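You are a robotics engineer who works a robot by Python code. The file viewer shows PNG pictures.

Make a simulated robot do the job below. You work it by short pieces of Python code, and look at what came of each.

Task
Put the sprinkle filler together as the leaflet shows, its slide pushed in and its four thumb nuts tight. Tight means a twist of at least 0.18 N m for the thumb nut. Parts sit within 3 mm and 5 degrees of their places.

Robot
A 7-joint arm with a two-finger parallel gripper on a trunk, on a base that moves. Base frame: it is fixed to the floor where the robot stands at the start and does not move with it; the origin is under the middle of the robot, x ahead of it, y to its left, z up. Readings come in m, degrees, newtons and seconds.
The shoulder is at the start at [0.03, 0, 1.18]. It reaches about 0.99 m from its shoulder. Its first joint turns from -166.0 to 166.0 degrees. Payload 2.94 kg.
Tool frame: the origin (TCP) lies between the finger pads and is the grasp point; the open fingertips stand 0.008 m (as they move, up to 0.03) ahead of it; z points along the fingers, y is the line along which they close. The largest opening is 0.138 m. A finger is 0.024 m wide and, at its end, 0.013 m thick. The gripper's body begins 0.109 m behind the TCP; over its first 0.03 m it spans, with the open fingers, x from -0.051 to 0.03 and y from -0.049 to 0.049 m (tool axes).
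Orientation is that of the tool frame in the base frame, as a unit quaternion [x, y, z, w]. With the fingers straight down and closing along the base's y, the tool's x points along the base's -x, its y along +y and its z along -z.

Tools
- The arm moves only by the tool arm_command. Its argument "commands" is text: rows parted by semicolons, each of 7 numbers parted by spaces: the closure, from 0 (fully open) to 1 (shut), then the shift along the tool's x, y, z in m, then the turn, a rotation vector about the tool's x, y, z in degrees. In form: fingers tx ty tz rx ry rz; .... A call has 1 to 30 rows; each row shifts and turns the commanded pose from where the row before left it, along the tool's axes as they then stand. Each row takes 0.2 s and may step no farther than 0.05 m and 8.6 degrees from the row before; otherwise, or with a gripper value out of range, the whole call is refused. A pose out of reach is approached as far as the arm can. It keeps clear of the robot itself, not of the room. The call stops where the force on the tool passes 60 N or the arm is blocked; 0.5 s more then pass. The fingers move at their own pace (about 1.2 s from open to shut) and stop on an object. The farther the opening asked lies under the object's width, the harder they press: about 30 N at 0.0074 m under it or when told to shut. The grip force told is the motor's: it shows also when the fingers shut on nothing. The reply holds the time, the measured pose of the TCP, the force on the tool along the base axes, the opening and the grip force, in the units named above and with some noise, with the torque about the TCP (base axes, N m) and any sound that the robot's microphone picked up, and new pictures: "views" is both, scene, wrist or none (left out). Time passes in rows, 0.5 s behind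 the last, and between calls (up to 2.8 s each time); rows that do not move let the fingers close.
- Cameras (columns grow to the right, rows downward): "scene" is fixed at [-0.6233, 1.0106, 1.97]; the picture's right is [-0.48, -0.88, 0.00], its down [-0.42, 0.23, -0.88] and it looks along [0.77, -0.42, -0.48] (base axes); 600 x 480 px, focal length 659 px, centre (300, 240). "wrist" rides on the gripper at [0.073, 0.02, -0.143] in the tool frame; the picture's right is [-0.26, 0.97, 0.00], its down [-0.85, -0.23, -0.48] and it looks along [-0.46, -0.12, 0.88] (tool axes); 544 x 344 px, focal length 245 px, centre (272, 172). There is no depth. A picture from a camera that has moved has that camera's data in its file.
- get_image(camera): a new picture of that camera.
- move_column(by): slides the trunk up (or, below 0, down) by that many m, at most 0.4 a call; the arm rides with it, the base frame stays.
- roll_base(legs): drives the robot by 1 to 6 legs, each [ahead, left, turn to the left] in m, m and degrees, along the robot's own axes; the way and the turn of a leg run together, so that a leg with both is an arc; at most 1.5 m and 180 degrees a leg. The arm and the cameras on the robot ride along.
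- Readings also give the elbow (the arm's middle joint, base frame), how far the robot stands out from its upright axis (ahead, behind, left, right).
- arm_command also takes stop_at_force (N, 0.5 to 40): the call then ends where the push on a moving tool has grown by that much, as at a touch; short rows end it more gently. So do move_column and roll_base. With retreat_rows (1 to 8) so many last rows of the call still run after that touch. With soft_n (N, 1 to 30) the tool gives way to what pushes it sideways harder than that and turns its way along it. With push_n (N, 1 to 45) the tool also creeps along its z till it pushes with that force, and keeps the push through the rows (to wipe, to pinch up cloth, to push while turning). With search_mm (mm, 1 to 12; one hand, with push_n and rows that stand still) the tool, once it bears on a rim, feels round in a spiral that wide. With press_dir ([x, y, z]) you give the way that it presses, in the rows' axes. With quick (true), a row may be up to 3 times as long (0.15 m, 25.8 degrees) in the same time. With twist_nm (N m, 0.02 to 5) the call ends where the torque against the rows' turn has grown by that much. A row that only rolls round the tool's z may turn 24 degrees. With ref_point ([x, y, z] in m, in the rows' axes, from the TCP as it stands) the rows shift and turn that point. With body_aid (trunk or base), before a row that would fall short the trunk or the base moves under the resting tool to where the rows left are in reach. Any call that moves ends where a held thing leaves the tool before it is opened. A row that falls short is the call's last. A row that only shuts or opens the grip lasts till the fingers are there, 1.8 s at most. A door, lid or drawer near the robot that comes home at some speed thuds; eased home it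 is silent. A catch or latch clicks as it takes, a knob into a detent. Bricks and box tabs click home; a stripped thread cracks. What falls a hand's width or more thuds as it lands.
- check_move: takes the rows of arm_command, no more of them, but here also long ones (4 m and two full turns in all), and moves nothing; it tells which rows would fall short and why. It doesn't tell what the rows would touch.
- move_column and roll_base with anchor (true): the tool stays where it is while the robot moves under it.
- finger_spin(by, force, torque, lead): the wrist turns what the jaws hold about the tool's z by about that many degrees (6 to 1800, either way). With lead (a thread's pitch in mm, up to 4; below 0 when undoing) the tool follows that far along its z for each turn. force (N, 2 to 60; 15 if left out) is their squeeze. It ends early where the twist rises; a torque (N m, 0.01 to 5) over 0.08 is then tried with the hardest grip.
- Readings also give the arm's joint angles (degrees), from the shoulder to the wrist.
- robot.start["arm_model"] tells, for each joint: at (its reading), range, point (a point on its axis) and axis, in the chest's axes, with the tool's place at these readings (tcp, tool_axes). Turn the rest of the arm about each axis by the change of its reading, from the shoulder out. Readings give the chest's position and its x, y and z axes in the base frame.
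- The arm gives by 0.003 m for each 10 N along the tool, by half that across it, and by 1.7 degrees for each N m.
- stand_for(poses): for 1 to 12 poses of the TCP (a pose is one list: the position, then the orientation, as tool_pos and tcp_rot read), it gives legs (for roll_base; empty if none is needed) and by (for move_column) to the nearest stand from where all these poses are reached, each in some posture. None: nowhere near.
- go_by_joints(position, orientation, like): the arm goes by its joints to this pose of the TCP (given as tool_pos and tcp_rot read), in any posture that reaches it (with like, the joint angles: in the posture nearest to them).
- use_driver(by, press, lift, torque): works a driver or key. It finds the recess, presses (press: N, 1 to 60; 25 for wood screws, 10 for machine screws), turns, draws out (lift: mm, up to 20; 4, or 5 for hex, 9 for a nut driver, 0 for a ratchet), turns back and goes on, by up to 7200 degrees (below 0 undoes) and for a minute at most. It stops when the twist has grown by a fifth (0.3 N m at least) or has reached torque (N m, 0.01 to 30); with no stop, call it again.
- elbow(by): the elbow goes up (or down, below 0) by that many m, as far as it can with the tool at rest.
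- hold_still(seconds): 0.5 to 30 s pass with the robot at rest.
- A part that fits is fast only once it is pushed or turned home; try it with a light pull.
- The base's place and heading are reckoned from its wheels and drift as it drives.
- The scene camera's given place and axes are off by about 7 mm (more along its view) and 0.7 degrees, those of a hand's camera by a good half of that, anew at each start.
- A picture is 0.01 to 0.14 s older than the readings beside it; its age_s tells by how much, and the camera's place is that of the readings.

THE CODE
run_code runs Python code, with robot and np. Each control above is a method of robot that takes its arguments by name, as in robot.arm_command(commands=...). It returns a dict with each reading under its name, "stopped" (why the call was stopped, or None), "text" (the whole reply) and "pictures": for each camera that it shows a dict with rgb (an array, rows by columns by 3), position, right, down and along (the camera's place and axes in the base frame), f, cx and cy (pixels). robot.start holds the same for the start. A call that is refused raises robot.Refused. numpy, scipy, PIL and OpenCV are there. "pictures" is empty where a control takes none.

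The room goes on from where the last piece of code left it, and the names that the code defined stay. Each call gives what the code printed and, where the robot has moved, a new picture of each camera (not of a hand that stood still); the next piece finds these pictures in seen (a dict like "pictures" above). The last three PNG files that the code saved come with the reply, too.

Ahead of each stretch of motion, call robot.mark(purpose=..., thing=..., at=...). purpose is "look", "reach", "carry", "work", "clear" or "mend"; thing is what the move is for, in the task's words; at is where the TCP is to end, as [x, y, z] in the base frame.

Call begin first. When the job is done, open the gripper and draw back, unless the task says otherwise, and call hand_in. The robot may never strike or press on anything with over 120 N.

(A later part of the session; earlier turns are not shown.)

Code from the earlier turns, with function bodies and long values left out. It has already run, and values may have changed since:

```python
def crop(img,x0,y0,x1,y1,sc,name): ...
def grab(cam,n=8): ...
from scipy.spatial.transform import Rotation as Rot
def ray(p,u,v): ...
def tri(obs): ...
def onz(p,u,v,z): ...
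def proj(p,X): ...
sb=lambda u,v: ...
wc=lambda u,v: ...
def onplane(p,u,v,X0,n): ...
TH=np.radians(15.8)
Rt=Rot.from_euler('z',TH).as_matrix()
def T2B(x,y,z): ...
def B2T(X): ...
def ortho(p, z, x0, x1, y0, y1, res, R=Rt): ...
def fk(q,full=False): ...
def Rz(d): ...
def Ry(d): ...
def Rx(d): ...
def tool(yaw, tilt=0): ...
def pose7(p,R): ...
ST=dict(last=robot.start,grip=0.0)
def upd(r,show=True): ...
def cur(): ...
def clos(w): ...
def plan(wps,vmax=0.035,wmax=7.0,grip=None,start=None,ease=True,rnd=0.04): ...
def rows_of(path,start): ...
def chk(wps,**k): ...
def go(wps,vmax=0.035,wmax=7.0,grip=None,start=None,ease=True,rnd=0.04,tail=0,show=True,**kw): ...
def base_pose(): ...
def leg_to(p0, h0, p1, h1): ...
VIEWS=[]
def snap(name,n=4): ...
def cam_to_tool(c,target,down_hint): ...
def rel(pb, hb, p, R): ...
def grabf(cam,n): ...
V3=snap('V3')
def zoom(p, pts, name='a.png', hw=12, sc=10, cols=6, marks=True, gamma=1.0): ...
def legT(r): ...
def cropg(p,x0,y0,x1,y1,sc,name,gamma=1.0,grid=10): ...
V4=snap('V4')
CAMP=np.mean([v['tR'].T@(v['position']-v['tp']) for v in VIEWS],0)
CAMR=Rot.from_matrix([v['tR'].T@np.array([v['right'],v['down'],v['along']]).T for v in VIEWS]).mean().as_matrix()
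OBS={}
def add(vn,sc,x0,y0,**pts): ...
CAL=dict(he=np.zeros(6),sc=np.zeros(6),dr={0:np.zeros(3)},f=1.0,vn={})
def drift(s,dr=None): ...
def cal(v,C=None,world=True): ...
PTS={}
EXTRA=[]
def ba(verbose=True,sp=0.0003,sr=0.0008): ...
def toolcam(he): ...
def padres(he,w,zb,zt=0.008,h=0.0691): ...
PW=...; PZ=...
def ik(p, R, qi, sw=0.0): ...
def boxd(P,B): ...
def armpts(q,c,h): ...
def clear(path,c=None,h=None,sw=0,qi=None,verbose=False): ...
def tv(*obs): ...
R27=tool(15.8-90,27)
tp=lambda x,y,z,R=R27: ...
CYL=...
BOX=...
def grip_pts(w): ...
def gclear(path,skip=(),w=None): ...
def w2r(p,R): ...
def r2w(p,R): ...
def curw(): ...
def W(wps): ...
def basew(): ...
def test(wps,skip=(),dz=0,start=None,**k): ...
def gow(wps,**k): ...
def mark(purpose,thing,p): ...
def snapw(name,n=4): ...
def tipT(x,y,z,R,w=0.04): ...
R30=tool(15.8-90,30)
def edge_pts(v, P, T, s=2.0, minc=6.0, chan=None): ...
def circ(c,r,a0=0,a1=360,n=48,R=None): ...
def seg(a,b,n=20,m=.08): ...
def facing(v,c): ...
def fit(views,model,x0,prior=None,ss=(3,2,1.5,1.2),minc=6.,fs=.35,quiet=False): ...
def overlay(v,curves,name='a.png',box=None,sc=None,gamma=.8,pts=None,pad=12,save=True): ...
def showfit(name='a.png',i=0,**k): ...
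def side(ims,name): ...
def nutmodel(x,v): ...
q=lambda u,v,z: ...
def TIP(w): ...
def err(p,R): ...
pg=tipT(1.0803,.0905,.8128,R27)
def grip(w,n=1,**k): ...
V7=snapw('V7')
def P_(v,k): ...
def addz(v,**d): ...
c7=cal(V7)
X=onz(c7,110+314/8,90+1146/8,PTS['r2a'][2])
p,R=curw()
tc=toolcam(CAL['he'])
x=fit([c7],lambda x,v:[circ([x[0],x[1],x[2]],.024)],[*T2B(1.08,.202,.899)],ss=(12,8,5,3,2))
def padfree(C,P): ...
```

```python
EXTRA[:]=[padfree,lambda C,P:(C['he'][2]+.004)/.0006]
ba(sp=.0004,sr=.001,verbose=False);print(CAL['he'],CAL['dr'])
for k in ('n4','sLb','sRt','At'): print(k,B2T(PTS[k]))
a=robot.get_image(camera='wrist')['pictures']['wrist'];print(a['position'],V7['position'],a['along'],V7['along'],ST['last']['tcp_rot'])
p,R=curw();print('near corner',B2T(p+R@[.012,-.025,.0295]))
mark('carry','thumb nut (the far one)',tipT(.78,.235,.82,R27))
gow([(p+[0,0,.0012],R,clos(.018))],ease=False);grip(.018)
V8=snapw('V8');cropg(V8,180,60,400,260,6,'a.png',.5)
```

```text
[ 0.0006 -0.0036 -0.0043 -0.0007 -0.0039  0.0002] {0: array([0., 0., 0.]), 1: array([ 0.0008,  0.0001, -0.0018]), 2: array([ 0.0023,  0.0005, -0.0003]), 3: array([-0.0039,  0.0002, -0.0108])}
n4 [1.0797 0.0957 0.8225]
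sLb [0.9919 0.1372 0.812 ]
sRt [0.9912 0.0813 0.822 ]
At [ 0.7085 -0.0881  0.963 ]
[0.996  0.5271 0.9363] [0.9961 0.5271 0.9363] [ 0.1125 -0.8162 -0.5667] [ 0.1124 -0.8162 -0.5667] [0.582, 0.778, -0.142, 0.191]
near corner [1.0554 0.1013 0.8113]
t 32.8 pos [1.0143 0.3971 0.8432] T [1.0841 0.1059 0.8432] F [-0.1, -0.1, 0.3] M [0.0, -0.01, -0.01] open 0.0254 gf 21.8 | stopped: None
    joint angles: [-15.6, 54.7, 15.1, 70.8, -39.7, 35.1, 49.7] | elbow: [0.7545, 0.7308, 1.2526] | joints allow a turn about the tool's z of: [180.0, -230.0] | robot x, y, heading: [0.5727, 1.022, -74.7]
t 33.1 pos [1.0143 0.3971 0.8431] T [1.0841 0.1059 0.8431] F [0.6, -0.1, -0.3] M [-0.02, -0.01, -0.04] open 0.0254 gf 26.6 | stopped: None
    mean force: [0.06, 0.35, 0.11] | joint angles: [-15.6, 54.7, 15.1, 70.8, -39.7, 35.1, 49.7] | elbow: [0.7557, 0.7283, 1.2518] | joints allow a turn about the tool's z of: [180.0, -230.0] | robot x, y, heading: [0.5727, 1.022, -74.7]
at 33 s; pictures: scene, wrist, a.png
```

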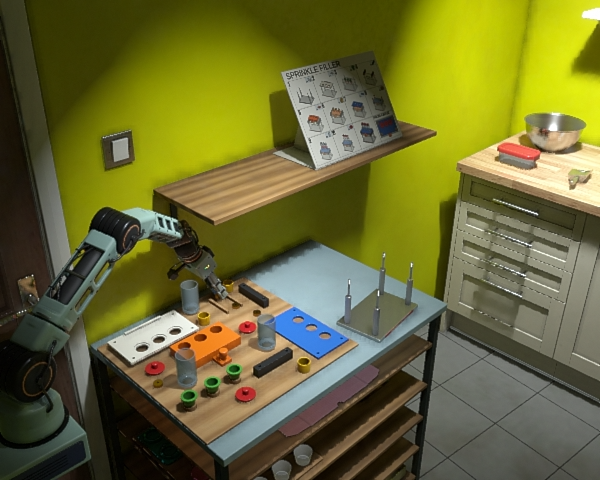

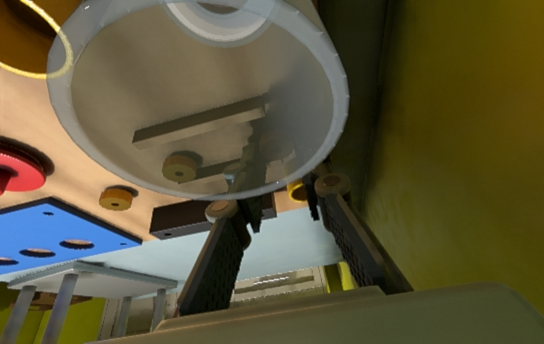

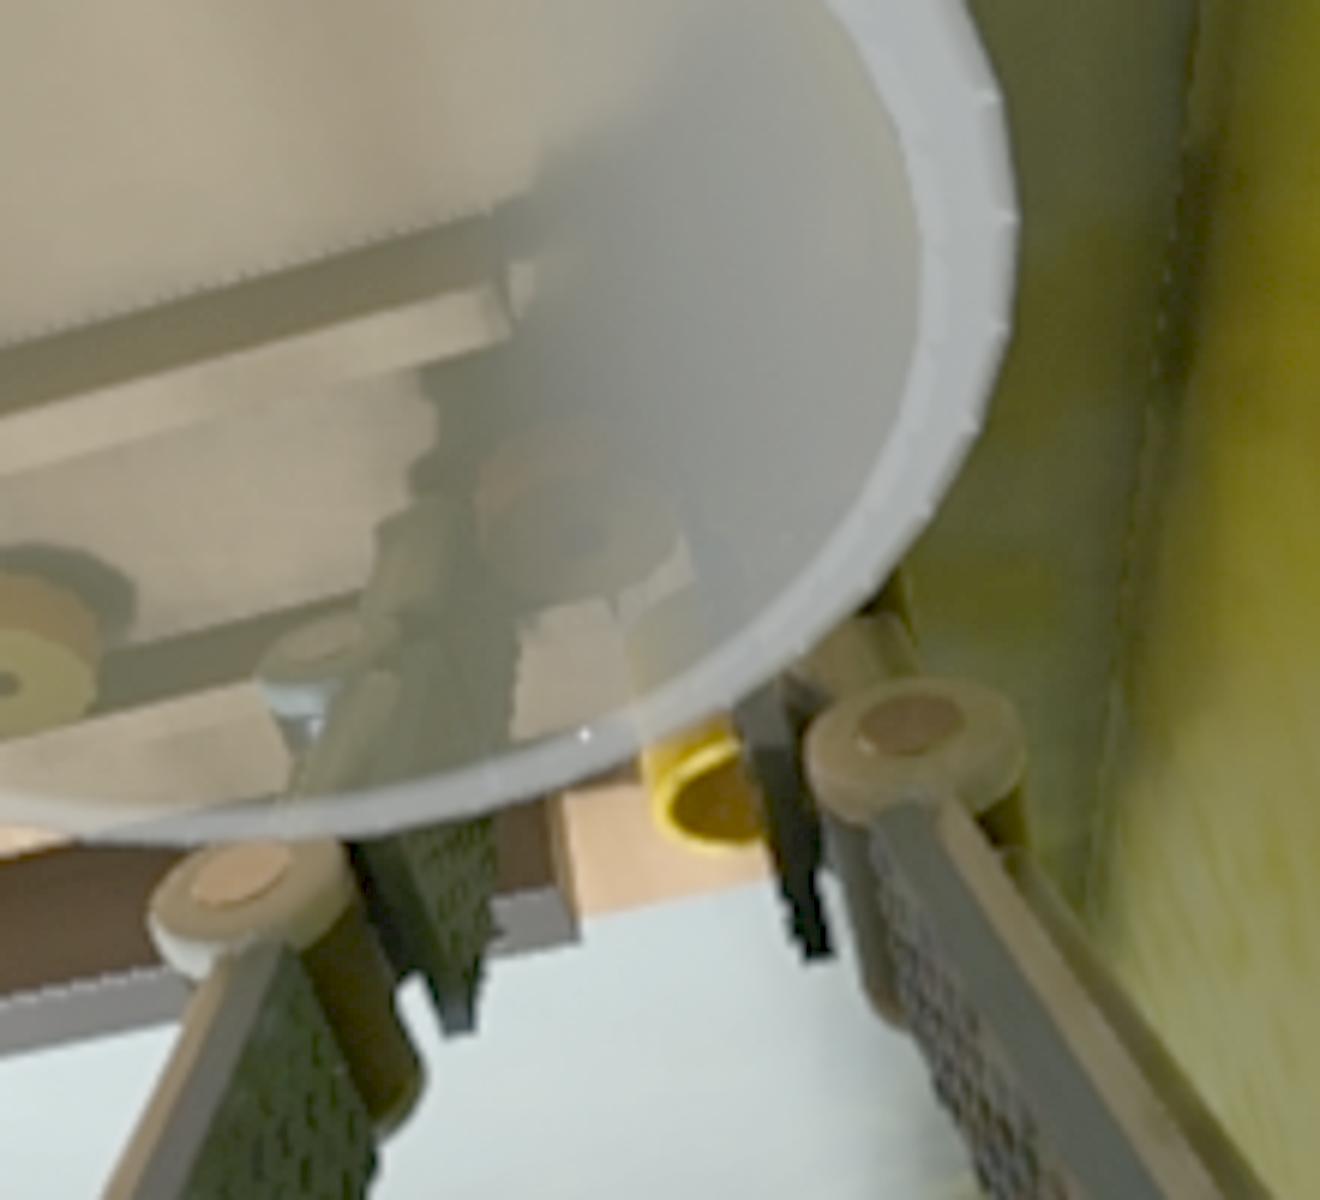

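```python
ZB=0.8118
def cur():
    a=robot.get_image(camera='wrist')['pictures']['wrist']
    U,_,Vt=np.linalg.svd(np.array([a['right'],a['down'],a['along']]).T);R=U@Vt@CAMR.T
    return np.array(a['position'])-R@CAMP,R
for k in CYL: CYL[k]=(*CYL[k][:3],CYL[k][3]+(.0045 if k in('n3','n4','y2','y3') else .0065))
for k in BOX: BOX[k]=(*BOX[k][:4],BOX[k][4]+.0065)
BOX['sR']=(.991,1.081,.0733,.0813,.822);BOX['sL']=(.991,1.081,.129,.137,.822);CYL['t1']=(1.0805,.203,.0245,.9055);CYL['knob']=(.83,.286,.01,.86)
SH=np.array([[0.876,-0.73,1.187],[1.16,0.247,1.205]])
pn,Rn=curw();print(B2T(pn));off=pn-PTS['n4']
del CYL['n4']
dst=T2B(.78,.237,PTS['n4'][2])+off
wC=[(pn+[0,0,.022],Rn),(tipT(1.0,.105,.858,R30),R30),(tipT(.955,.175,.875,R30),R30),(tipT(.80,.235,.878,R27),Rn),(dst+[0,0,.03],Rn),(dst+[0,0,.004],Rn)]
o=test(wC,vmax=.025,rnd=.03)
```

```text
[1.0806 0.1028 0.8435]
19 rows; min shelf 0.023 wall 0.015  ikerr 0.0000  q4min 70 q6 7..33
near: [((0.004, 18), 'board'), ((0.0094, 0), 'sR'), ((0.0164, 18), 'knob'), ((0.0165, 0), 'y3'), ((0.0185, 18), 't3'), ((0.0205, 0), 'wall'), ((0.024, 3), 'n3')]
at 33 s; pictures: none, as the robot has not moved
```

```python
gow(wC,vmax=.025,rnd=.03);err(*wC[-1][:2])
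V9=snapw('V9');crop(V9['rgb'],0,0,544,344,3,'a.png')
```

```text
t 37.3 pos [0.6867 0.4466 0.8464] T [0.7824 0.2428 0.8464] F [0.5, -0.2, -0.1] M [-0.02, -0.03, 0.0] open 0.0254 gf 26.6 | stopped: None
    joint angles: [20.6, 31.3, 16.9, 116.5, -36.8, 7.5, 26.3] | elbow: [0.5758, 0.7752, 1.362] | joints allow a turn about the tool's z of: [250.0, -230.0] | robot x, y, heading: [0.5727, 1.022, -74.7]
   err T mm [-0.7054 -0.2862  0.8967] deg [0.1061 0.203  0.0947]
at 37 s; pictures: scene, wrist, a.png
```

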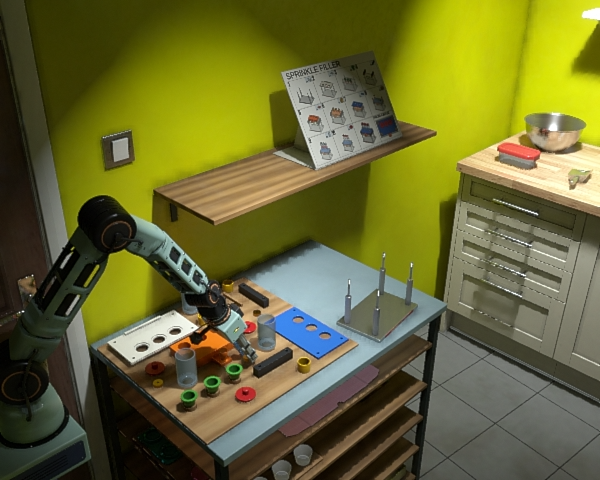

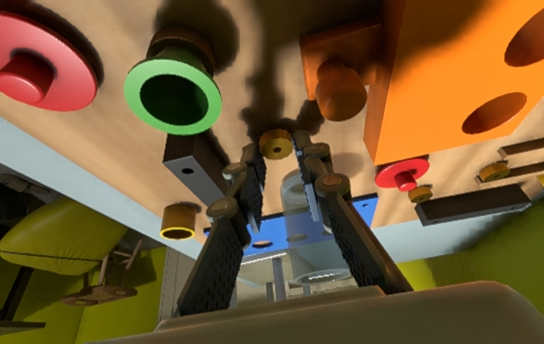

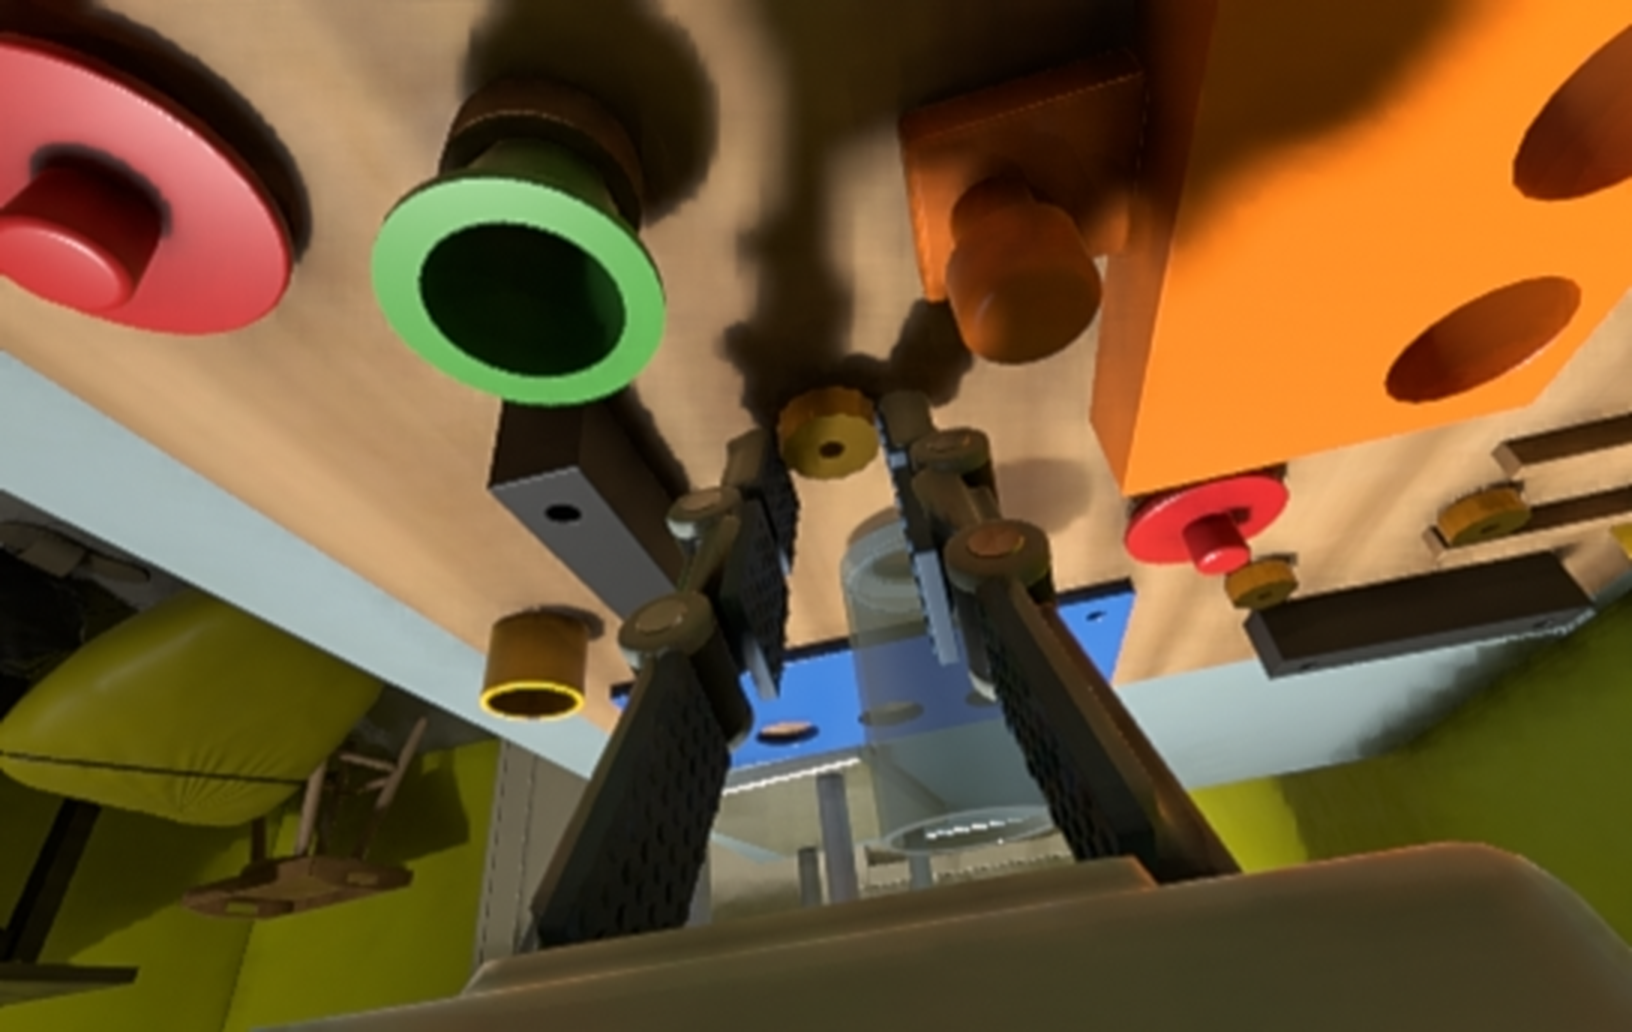

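```python
RV=tool(15.8-90,0);R15=tool(15.8-90,15)
wD=[(dst+[0,0,.06],Rn,clos(.04)),(T2B(.87,.32,.955),R15,clos(.08)),(T2B(1.036,.367,.945),RV,0.0)]
CYL['n4']=(.78,.237,.013,.8225)
o=test(wD,start=(dst,Rn),grip=clos(.04),rnd=.05)
gow([(dst+[0,0,-.0003],Rn)],vmax=.005,ease=False,stop_at_force=4)
mark('clear','thumb nut (the far one)',dst+[0,0,.06])
grip(.04)
mark('reach','white plate',T2B(1.036,.367,.835))
gow(wD,rnd=.05);err(*wD[-1][:2])
V10=snapw('V10');crop(V10['rgb'],0,0,544,344,3,'a.png')
```

```text
13 rows; min shelf 0.076 wall 0.059  ikerr 0.0000  q4min 103 q6 8..55
near: [((0.0068, 0), 'n4'), ((0.0128, 0), 'board'), ((0.015, 0), 'knob'), ((0.02, 0), 'r1'), ((0.0215, 12), 'wall')]
t 38.1 pos [0.6863 0.4472 0.8423] T [0.7821 0.2434 0.8423] F [0.1, -0.3, 0.5] M [0.0, -0.02, -0.04] open 0.0254 gf 26.2 | stopped: None
    joint angles: [20.0, 31.8, 15.8, 116.9, -37.0, 6.0, 26.6] | elbow: [0.5743, 0.7756, 1.3592] | joints allow a turn about the tool's z of: [250.0, -230.0] | robot x, y, heading: [0.5727, 1.022, -74.7]
t 38.9 pos [0.6864 0.4473 0.8423] T [0.7823 0.2435 0.8423] F [0.0, 0.9, -0.1] M [-0.01, 0.01, -0.02] open 0.0404 gf 0.1 | stopped: None
    mean force: [0.12, -0.2, -0.05] | joint angles: [19.9, 31.8, 15.8, 116.9, -37.0, 6.0, 26.6] | elbow: [0.5743, 0.7756, 1.3592] | joints allow a turn about the tool's z of: [250.0, -230.0] | robot x, y, heading: [0.5727, 1.022, -74.7]
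t 42.0 pos [0.899  0.6372 0.9437] T [1.0385 0.3683 0.9437] F [0.4, 0.0, 0.7] M [-0.04, 0.02, 0.01] open 0.138 gf 0.0 | stopped: None
    joint angles: [6.3, 28.1, 41.7, 102.4, -21.8, 58.0, 43.4] | elbow: [0.6367, 0.8064, 1.3743] | joints allow a turn about the tool's z of: [150.0, -250.0] | robot x, y, heading: [0.5727, 1.022, -74.7]
   err T mm [ 0.9536 -0.3486 -1.1797] deg [ 0.0879  0.1974 -0.2174]
at 42 s; pictures: scene, wrist, a.png
```

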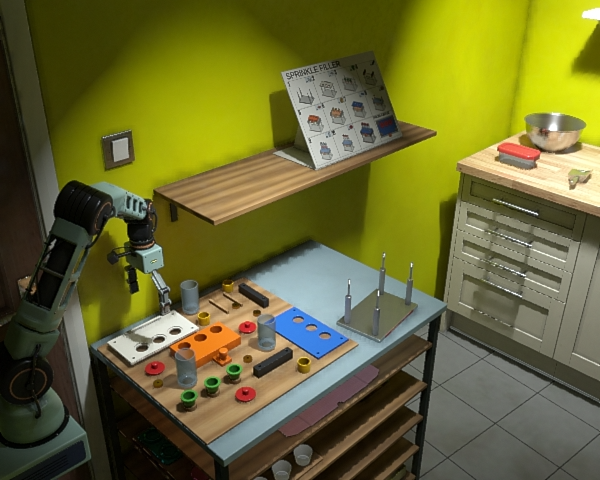

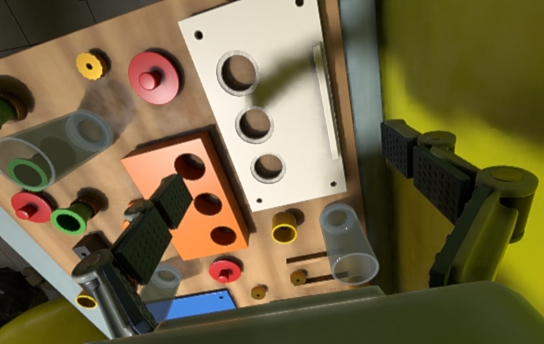

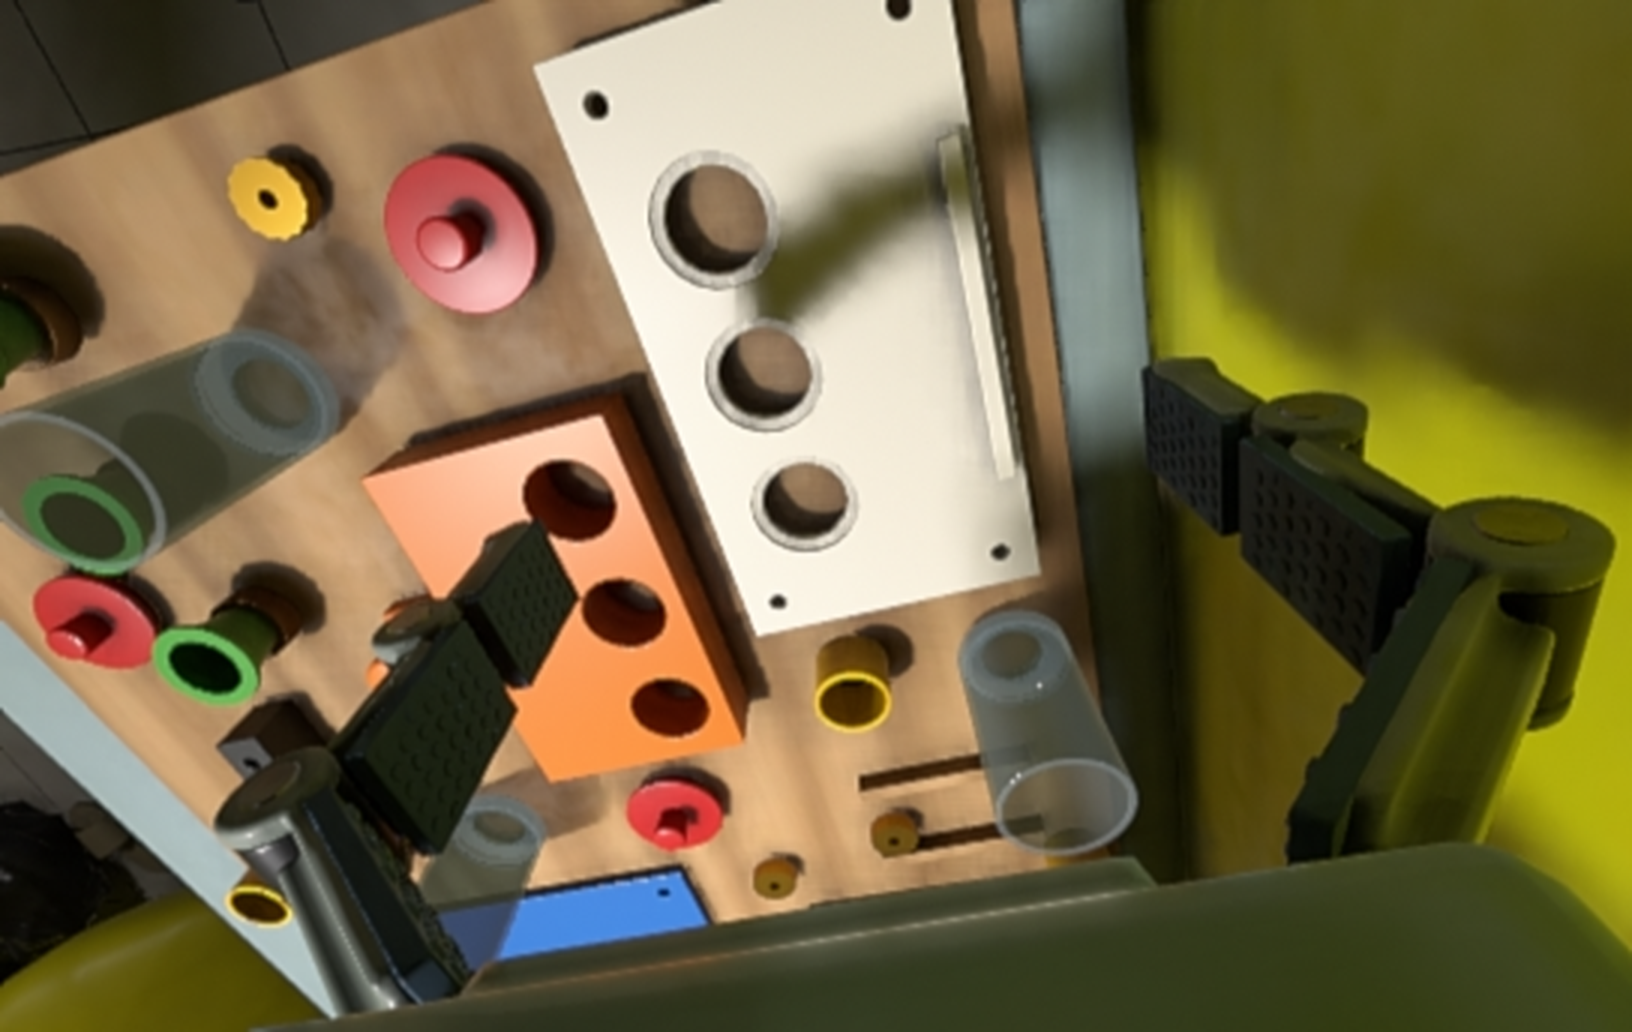

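```python
add('V10',3,0,0,w1=(1000,551),w2=(778,602),w3=(596,104),w4=(898,7),n1=(267,199),n2=(774,886),n3=(895,838),y2=(853,703),o1=(670,707),o2=(623,612),o3=(569,500),oc1=(742,743),oc2=(602,416),oc3=(362,481),oc4=(551,782),bh4=(663,892),g1=(207,666),r1b=(251,763),sLt=(861,792),sLb=(860,777))
add('V9',3,0,0,g1=(521,297),r1b=(563,513),y1=(533,700),oc4=(1125,496),oc1=(1537,404),bh4=(1096,616),n3=(1491,528),sLt=(1507,471))
for k in [('V9','g1'),('V9','sLt')]: OBS.pop(k)
ba(sp=.0004,sr=.001)
def frame(x,y,z,yaw): return np.array([x,y,z]),Rz(np.degrees(yaw))
def rect(o,R,a,b,n=20,which=(0,1,2,3),x0=0):
    C=[o+R@[x0+sx*a/2,sy*b/2,0] for sx,sy in ((-1,-1),(-1,1),(1,1),(1,-1))]  # 0 front,1 left,2 back,3 right
    return [seg(C[i],C[(i+1)%4],n) for i in which]
def whitem(x,v):
    o,R=frame(*x[:4]);Wd,L,hx,hy,hr,fx,fy,fr=x[4:12]
    out=rect(o,R,Wd,L,30)
    out+=[circ(o+R@[sx*hx/2,sy*hy/2,0],hr,n=16) for sx in(-1,1) for sy in (-1,1)]
    out+=[circ(o+R@[fx,k*fy,0],fr,n=30) for k in(-1,0,1)]
    return out
x0=[*np.mean([PTS[k] for k in('w1','w2','w3','w4')],0),TH,.125,.227,.096,.196,.004,-.026,.055,.0215]
cs=[cal(V10),cal(V4),cal(V3)]
x=fit(cs,whitem,x0,ss=(2.5,2,1.5,1.2));print(B2T(x[:3]),np.degrees(x[3]),x[4:]);WH=x.copy();showfit('a.png',sc=5)
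for k in('w1','w2','w3','w4','oc1','oc2','oc3','oc4'): print(k,B2T(PTS[k]))
```

```text
he mm [ 0.6866 -3.3538 -4.1354] +- [0.2462 0.2715 0.5349] deg [-0.0656 -0.2983 -0.0071] +- [0.0632 0.0716 0.0646]
sc [  2.9572  -0.0905 -15.2172] [ 0.4168  0.2886 -0.2449]
drift 1 [ 0.3566 -0.2254] -0.10978647802534179
drift 2 [ 2.1721 -0.2105] -0.015227687760706652
drift 3 [-4.1268 -1.2689] -0.6317464423120485
S0 44 rms 0.39 [('r1a', 0.9), ('bc3', 1.0)]
V1 28 rms 0.29 [('Bt', 0.9)]
V10 20 rms 0.38 [('n3', 1.0)]
V2 24 rms 0.26 []
V3 32 rms 0.29 [('bc4', 0.8)]
V4 29 rms 0.37 [('oc3', 0.8), ('bc4', 0.9)]
V5 14 rms 0.37 [('bc4', 1.1)]
V6 10 rms 0.19 []
V7 11 rms 0.15 []
V9 6 rms 0.25 []
VL 1 rms 0.04 []
W0 18 rms 0.31 []
fit n=638/822 med 0.19 px [1.0347 0.364  0.8319] 15.748873266292758 [ 0.125   0.2234  0.0957  0.1933  0.0035 -0.0241  0.0548  0.0217]
w1 [1.0823 0.2671 0.8314]
w2 [0.9866 0.2673 0.8312]
w3 [0.9865 0.4612 0.8303]
w4 [1.0822 0.4604 0.8304]
oc1 [0.9497 0.2005 0.8395]
oc2 [0.9505 0.3683 0.8387]
oc3 [0.8511 0.3687 0.8386]
oc4 [0.8506 0.1999 0.8389]
at 42 s; pictures: a.png
```

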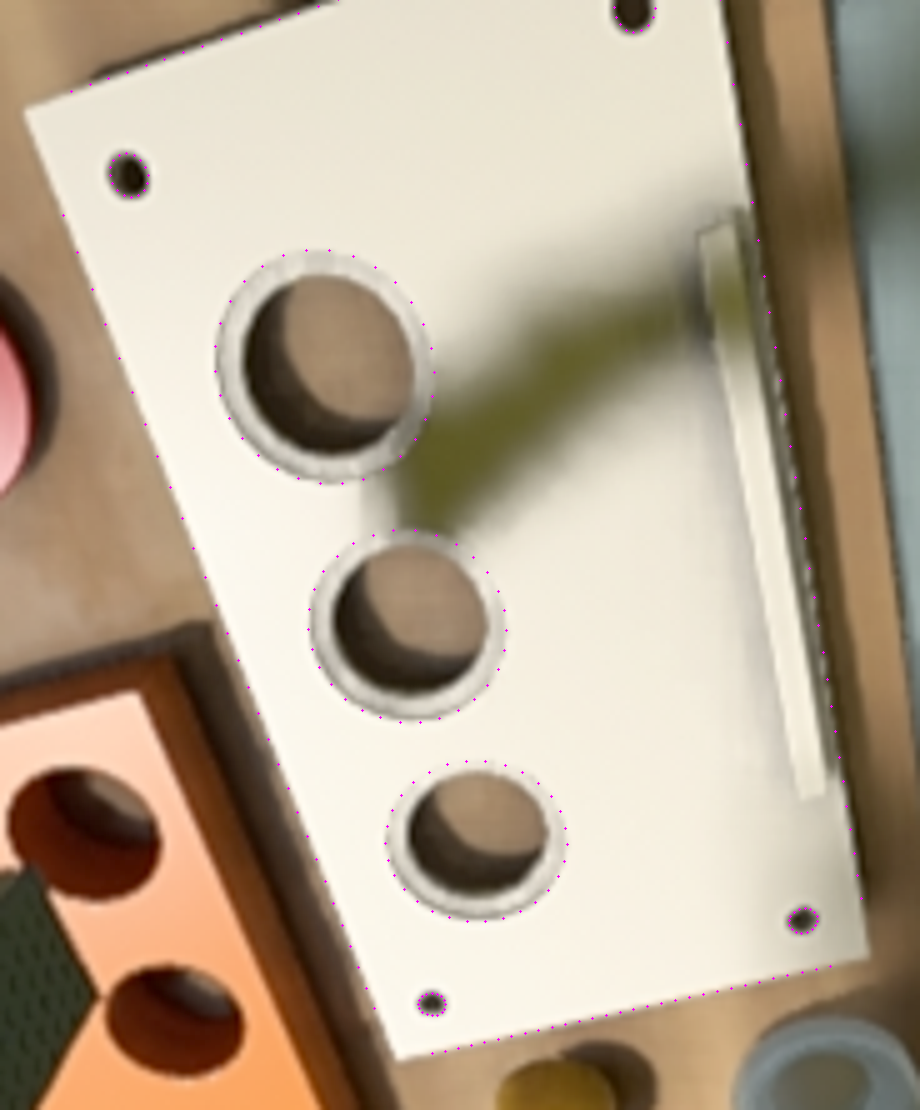

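```python
BOX['white']=(.9725,1.097,.252,.476,.8315);BOX['slide']=(.8508,.9503,.200,.3685,.839)
Rw=tool(np.degrees(WH[3])-90);pw=np.r_[WH[:2],.8315]+Rt[:,0]*.0005
g=clos(.1345)
wE=[(pw+[0,0,.05],Rw,g),(pw,Rw,g)]
o=test(wE,vmax=.02)
gow([(pw+[0,0,.022],Rw,g)],vmax=.03,tail=1);err(pw+[0,0,.022],Rw)
V11=snapw('V11');c11=cal(V11);overlay(c11,whitem(WH,c11),'a.png',box=(60,0,544,344),sc=3)
```

```text
8 rows; min shelf 0.074 wall 0.058  ikerr 0.0000  q4min 103 q6 39..54
near: [((0.0045, 6), 'white'), ((0.0047, 7), 'slide'), ((0.0101, 7), 'board'), ((0.0212, 0), 'wall')]
t 43.6 pos [0.898  0.6335 0.8527] T [1.0366 0.3651 0.8527] F [-0.6, -0.5, 0.2] M [0.02, -0.01, 0.02] open 0.1349 gf 0.0 | stopped: None
    joint angles: [2.1, 36.1, 35.6, 106.4, -27.8, 46.4, 47.4] | elbow: [0.6572, 0.7691, 1.3434] | joints allow a turn about the tool's z of: [200.0, -250.0] | robot x, y, heading: [0.5727, 1.022, -74.7]
   err T mm [ 0.2573 -2.1995  0.3164] deg [ 0.1725 -0.1771 -0.2262]
at 44 s; pictures: scene, wrist, a.png
```

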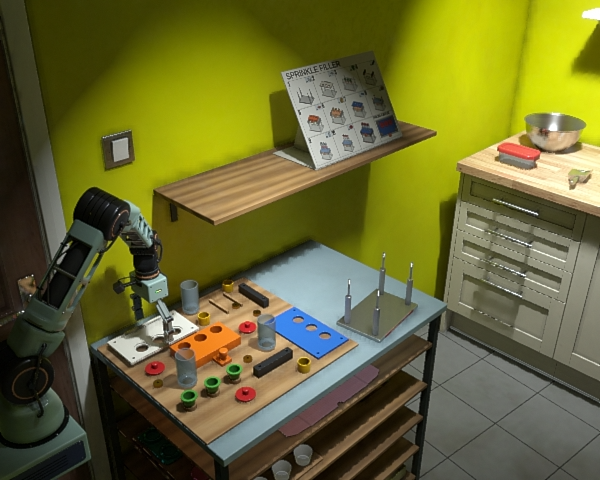

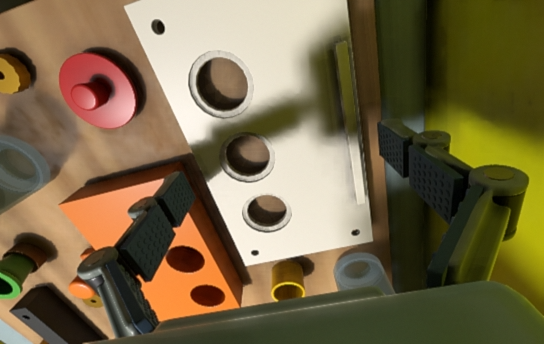

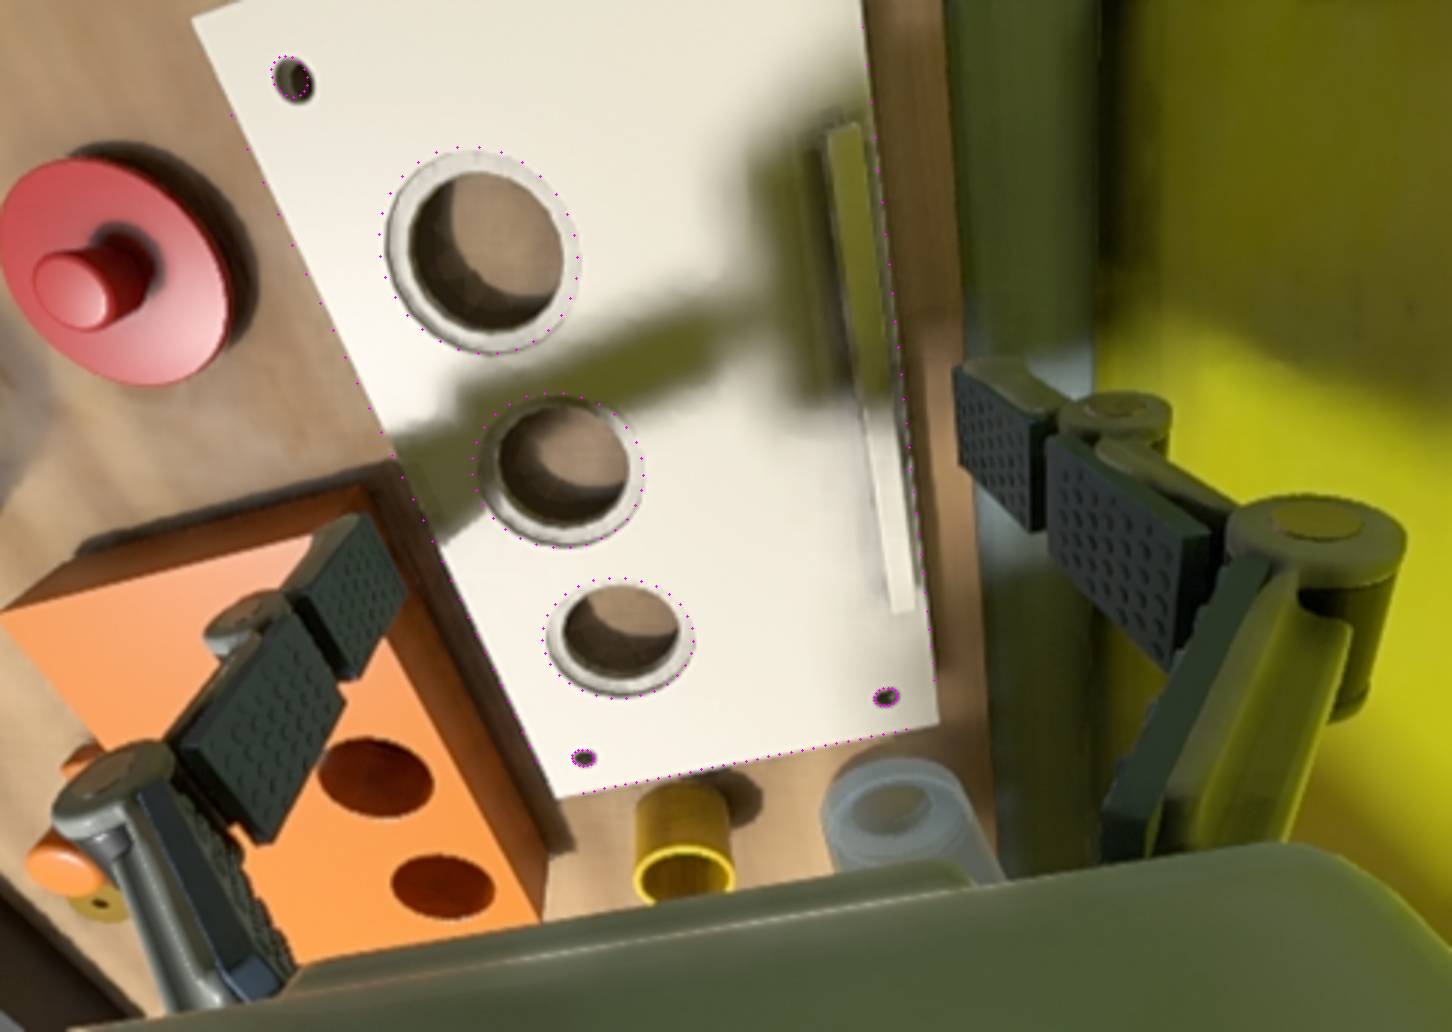

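```python
pw[2]=.831
r=gow([(pw,Rw,g)],vmax=.008,ease=False,stop_at_force=5);err(pw,Rw)
if not r['stopped']:
    grip(.112,2);err(pw,Rw)
V12=snapw('V12');c12=cal(V12);overlay(c12,whitem(WH,c12),'a.png',box=(60,0,544,344),sc=3)
```

```text
t 45.0 pos [0.8982 0.6357 0.8289] T [1.0374 0.3671 0.8289] F [0.8, 0.0, -0.5] M [0.02, 0.01, -0.03] open 0.1349 gf 0.0 | stopped: None
    joint angles: [0.3, 38.1, 33.6, 107.3, -29.8, 43.5, 48.9] | elbow: [0.6676, 0.7594, 1.3366] | joints allow a turn about the tool's z of: [200.0, -250.0] | robot x, y, heading: [0.5727, 1.022, -74.7]
   err T mm [1.1754 0.1615 0.5169] deg [ 0.0173 -0.0413  0.191 ]
t 46.0 pos [0.8974 0.6361 0.8321] T [1.0367 0.3677 0.8321] F [-0.6, -0.2, 1.0] M [0.0, -0.06, 0.04] open 0.1248 gf 29.7 | stopped: None
    mean force: [-0.15, 0.28, 0.31] | joint angles: [0.4, 38.0, 33.7, 107.3, -29.6, 43.7, 48.8] | elbow: [0.6649, 0.761, 1.3341] | joints allow a turn about the tool's z of: [200.0, -250.0] | robot x, y, heading: [0.5727, 1.022, -74.7]
   err T mm [0.0089 0.5466 0.6966] deg [-0.0442  0.0146  0.0465]
at 46 s; pictures: scene, wrist, a.png
```

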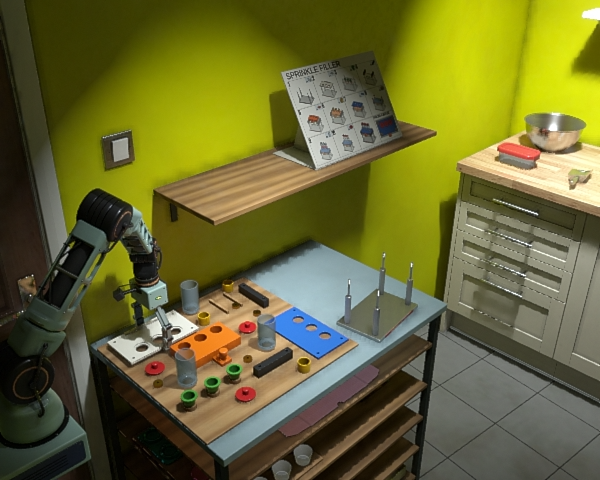

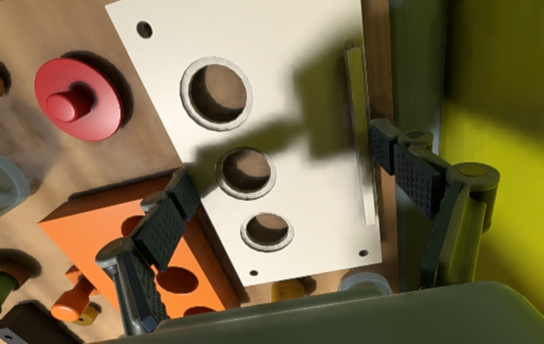

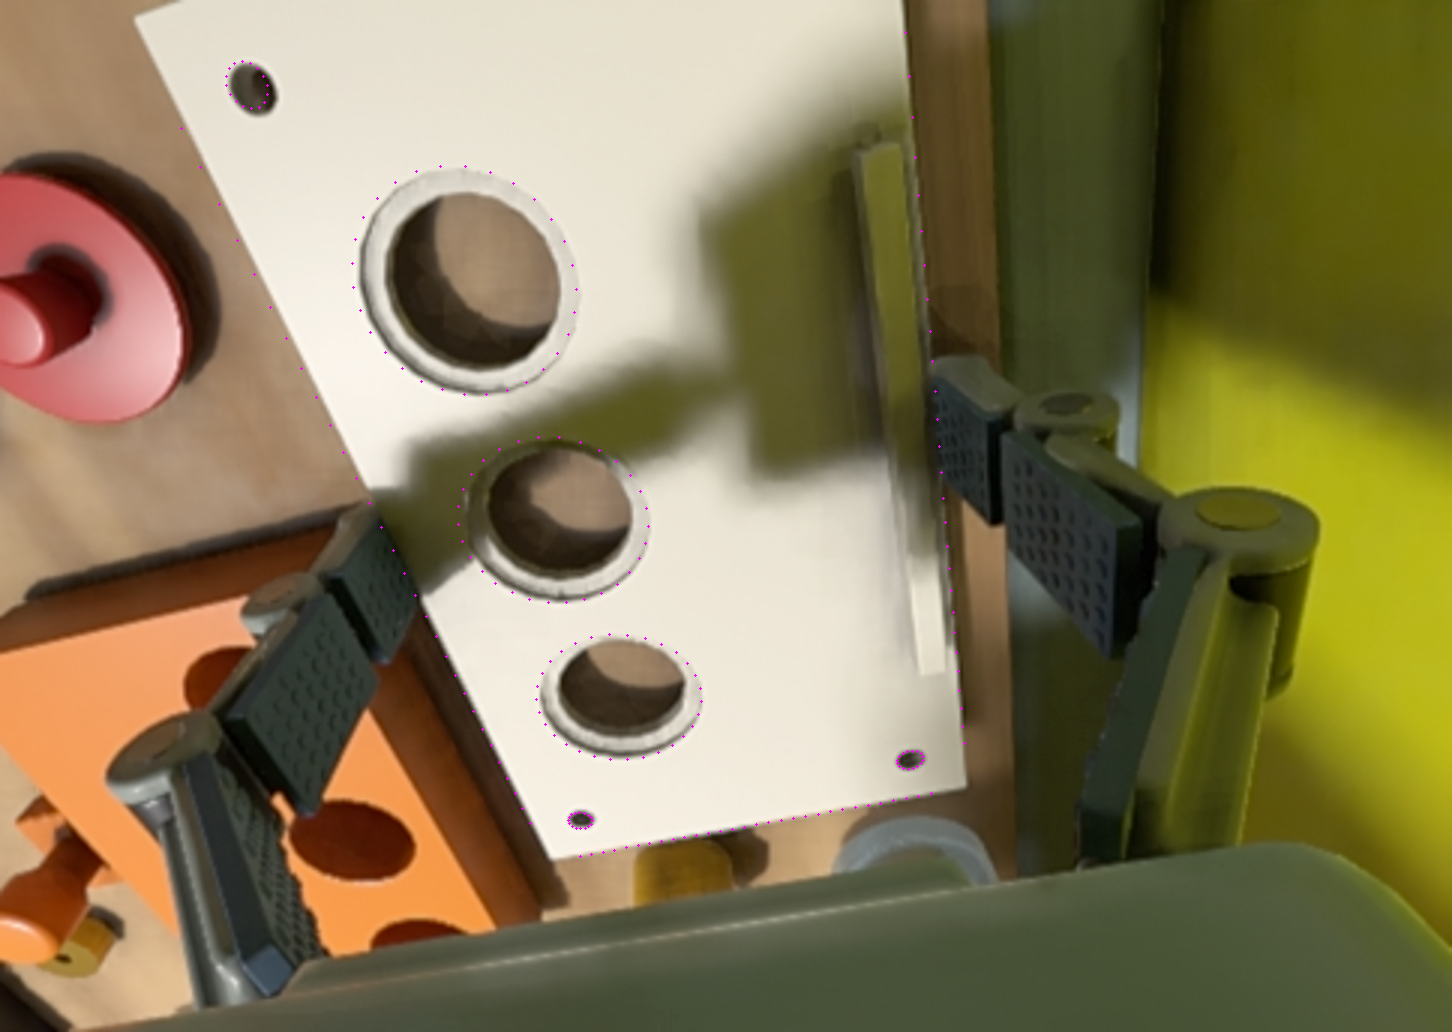

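```python
def meas():
    a=robot.get_image(camera='wrist')['pictures']['wrist']
    U,_,Vt=np.linalg.svd(np.array([a['right'],a['down'],a['along']]).T);R1=U@Vt@CAMR.T;p1=np.array(a['position'])-R1@CAMP
    r=ST['last'];p2=np.array(r['tool_pos']);R2=Rot.from_quat(r['tcp_rot']).as_matrix()
    return .65*p1+.35*p2,Rot.from_matrix([R1,R2]).mean([.6,.4]).as_matrix(),p1-p2
EST={}
def reset_est():
    p,R,_=meas();EST.update(p=p,R=R,vp=.5**2,vr=.08**2)
def step_est(p,R,show=True):
    d=np.linalg.norm(p-EST['p']);a=np.degrees(Rot.from_matrix(R@EST['R'].T).magnitude())
    vp=EST['vp']+min(.8,.1+d*4+a*.01)**2;vr=EST['vr']+min(.25,.02+d*.6+a*.005)**2
    m,M,_=meas();ip=m-p;ir=Rot.from_matrix(M@R.T).as_rotvec()
    if np.linalg.norm(ip)>.003: vp+=(np.linalg.norm(ip)*1e3)**2
    if np.degrees(np.linalg.norm(ir))>.5: vr+=np.degrees(np.linalg.norm(ir))**2
    kp=vp/(vp+.5**2);kr=vr/(vr+.08**2)
    EST.update(p=p+kp*ip,R=Rot.from_rotvec(kr*ir).as_matrix()@R,vp=vp*(1-kp),vr=vr*(1-kr))
    if show: print('    innov T mm',np.round(B2T(ip)*1e3,1),'deg',np.round(np.degrees(ir),2))
def cur(): return EST['p'].copy(),EST['R'].copy()
def upd(r,show=True):
    ST['last']=r
    if show:
        print('t',r.get('clock'),'T',B2T(r['tool_pos']),'F',r.get('mean force',r.get('ft_force')),'M',r.get('wrist_torque'),'open',r.get('opening'),'gf',r.get('gripper_force'),'q',np.round(r['joint angles']).astype(int),'| stopped:',r['stopped'])
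        known=('clock','tool_pos','tcp_rot','ft_force','wrist_torque','opening','gripper_force','trunk','stands','chest','joint','elbow','robot x','mean force','stopped')
        x=[l for l in r['text'].split('\n') if not l.startswith(known)]
        if x: print('   ',' | '.join(x))
    return r
def go(wps,vmax=0.035,wmax=7.0,grip=None,start=None,ease=True,rnd=0.04,tail=0,show=True,**kw):
    path,st=plan(wps,vmax,wmax,grip,start,ease,rnd)
    path=path+[path[-1]]*tail
    rows=rows_of(path,st)
    for i in range(0,len(rows),30):
        r=robot.arm_command(commands=';'.join(rows[i:i+30]),**kw)
        ST['grip']=path[min(i+29,len(path)-1)][2]
        upd(r,show)
        if r['stopped']: break
    if r['stopped'] or kw.get('push_n') or kw.get('soft_n'): reset_est()
    else: step_est(*path[-1][:2],show)
    return r
def grip(w,n=1,show=True,**k):
    g=clos(w) if w is not None else 1.0
    r=upd(robot.arm_command(commands=';'.join(['%.4f 0 0 0 0 0 0'%g]*n),**k),show);ST['grip']=g;step_est(*cur(),False);return r
def snap(name,n=4):
    p=grab('wrist',n);pp,RR=cur();p['raw']=(p['position'],p['along'],p['right']);p['tp']=pp;p['tR']=RR;Rc=RR@CAMR
    p.update(position=pp+RR@CAMP,right=Rc[:,0],down=Rc[:,1],along=Rc[:,2]);p['name']=name;p['open']=ST['last']['opening'];VIEWS.append(p);return p
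reset_est()
p,R=curw()
Rc_=tool(15.8-171);pc_=T2B(.837-.22,.828-.245,1.05)
wF=[(p+[0,0,.11],R),(T2B(.93,.41,.99),tool(15.8-100)),(pc_,Rc_)]
del BOX['white']
o=test(wF,rnd=.05);chk(W(wF))
print(rel(T2B(.837,.828,0),-75,pc_,Rc_)[0])
```

```text
20 rows; min shelf 0.077 wall 0.060  ikerr 0.0000  q4min 105 q6 41..66
near: [((0.0153, 0), 'board'), ((0.0159, 0), 'slide')]
20 rows: every row is in reach
[0.4335 0.7249 1.05  ]
at 46 s; pictures: scene, wrist
```

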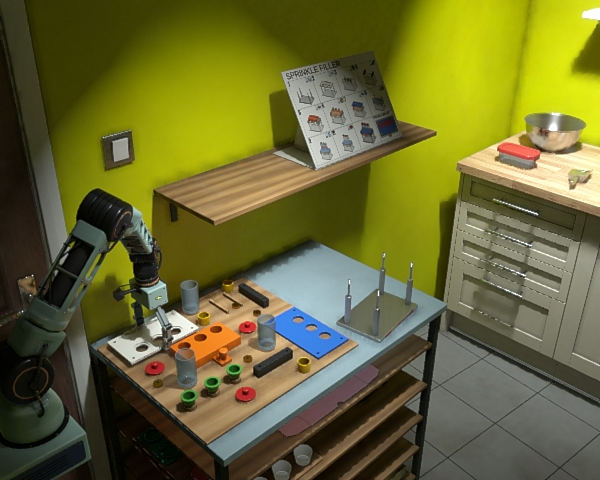

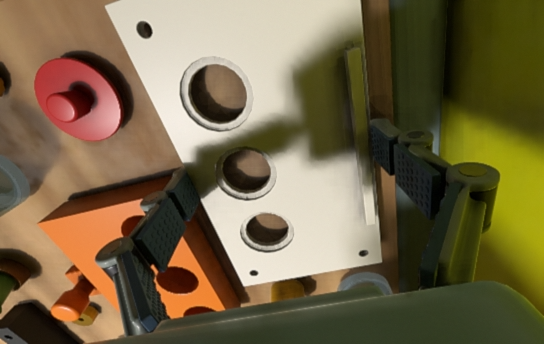

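```python
mark('carry','white plate',T2B(.675,-.19,.911))
gow(wF,rnd=.05)
def toolview(v):
    d=toolcam(CAL['he']);d['rgb']=v['rgb'];return d
def frame6(x): return np.array(x[:3]),Rot.from_rotvec(x[3:6]).as_matrix()
RPT=np.array([[0,1,0],[1,0,0],[0,0,-1.]]).T   # plate axes (x back, y left, z up) in the tool frame
def whiteT(x,v):
    o,R=frame6(x);R=R@RPT;Wd,L,hx,hy,hr,fx,fy,fr=x[6:14]
    out=rect(o,R,Wd,L,30,which=(0,2,3))
    out+=[circ(o+R@[sx*hx/2,sy*hy/2,0],hr,n=24,R=R) for sx,sy in((-1,-1),(1,-1),(-1,1))]
    out+=[circ(o+R@[fx,k*fy,0],fr,n=30,R=R) for k in(-1,0,1)]
    return out
V13=snapw('V13')
pr=[.01]*3+[.1]*3+[.0005,.001,.0002,.0002,.001,.001,.0005,.001]
x0=[0,0,.001,0,0,0,.124,.222,.096,.194,.0037,-.024,.055,.0215]
for v in (V12,V13):
    x=fit([toolview(v)],whiteT,x0,prior=pr,ss=(4,3,2,1.5,1.2));print(x[:3]*1e3,np.degrees(x[3:6]),x[6:])
showfit('a.png',sc=4)
```

```text
t 51.5 T [0.6163 0.5827 1.0488] F [-0.1, 0.2, -1.6] M [0.04, 0.0, 0.01] open 0.1248 gf 29.7 q [  3 -13 -36 124  -8  67  44] | stopped: None
    innov T mm [-0.4  0.7 -1.1] deg [-0.02 -0.26  0.1 ]
fit n=242/252 med 0.16 px [-1.5356 -0.2805  1.267 ] [-0.1293  0.017   0.1254] [ 0.1251  0.2244  0.0963  0.1939  0.0039 -0.024   0.0549  0.0216]
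fit n=237/252 med 0.12 px [-1.3986 -0.1941  1.0841] [-0.1809  0.0408  0.0288] [ 0.1247  0.2237  0.0959  0.194   0.0038 -0.0238  0.0548  0.0215]
at 51 s; pictures: scene, wrist, a.png
```

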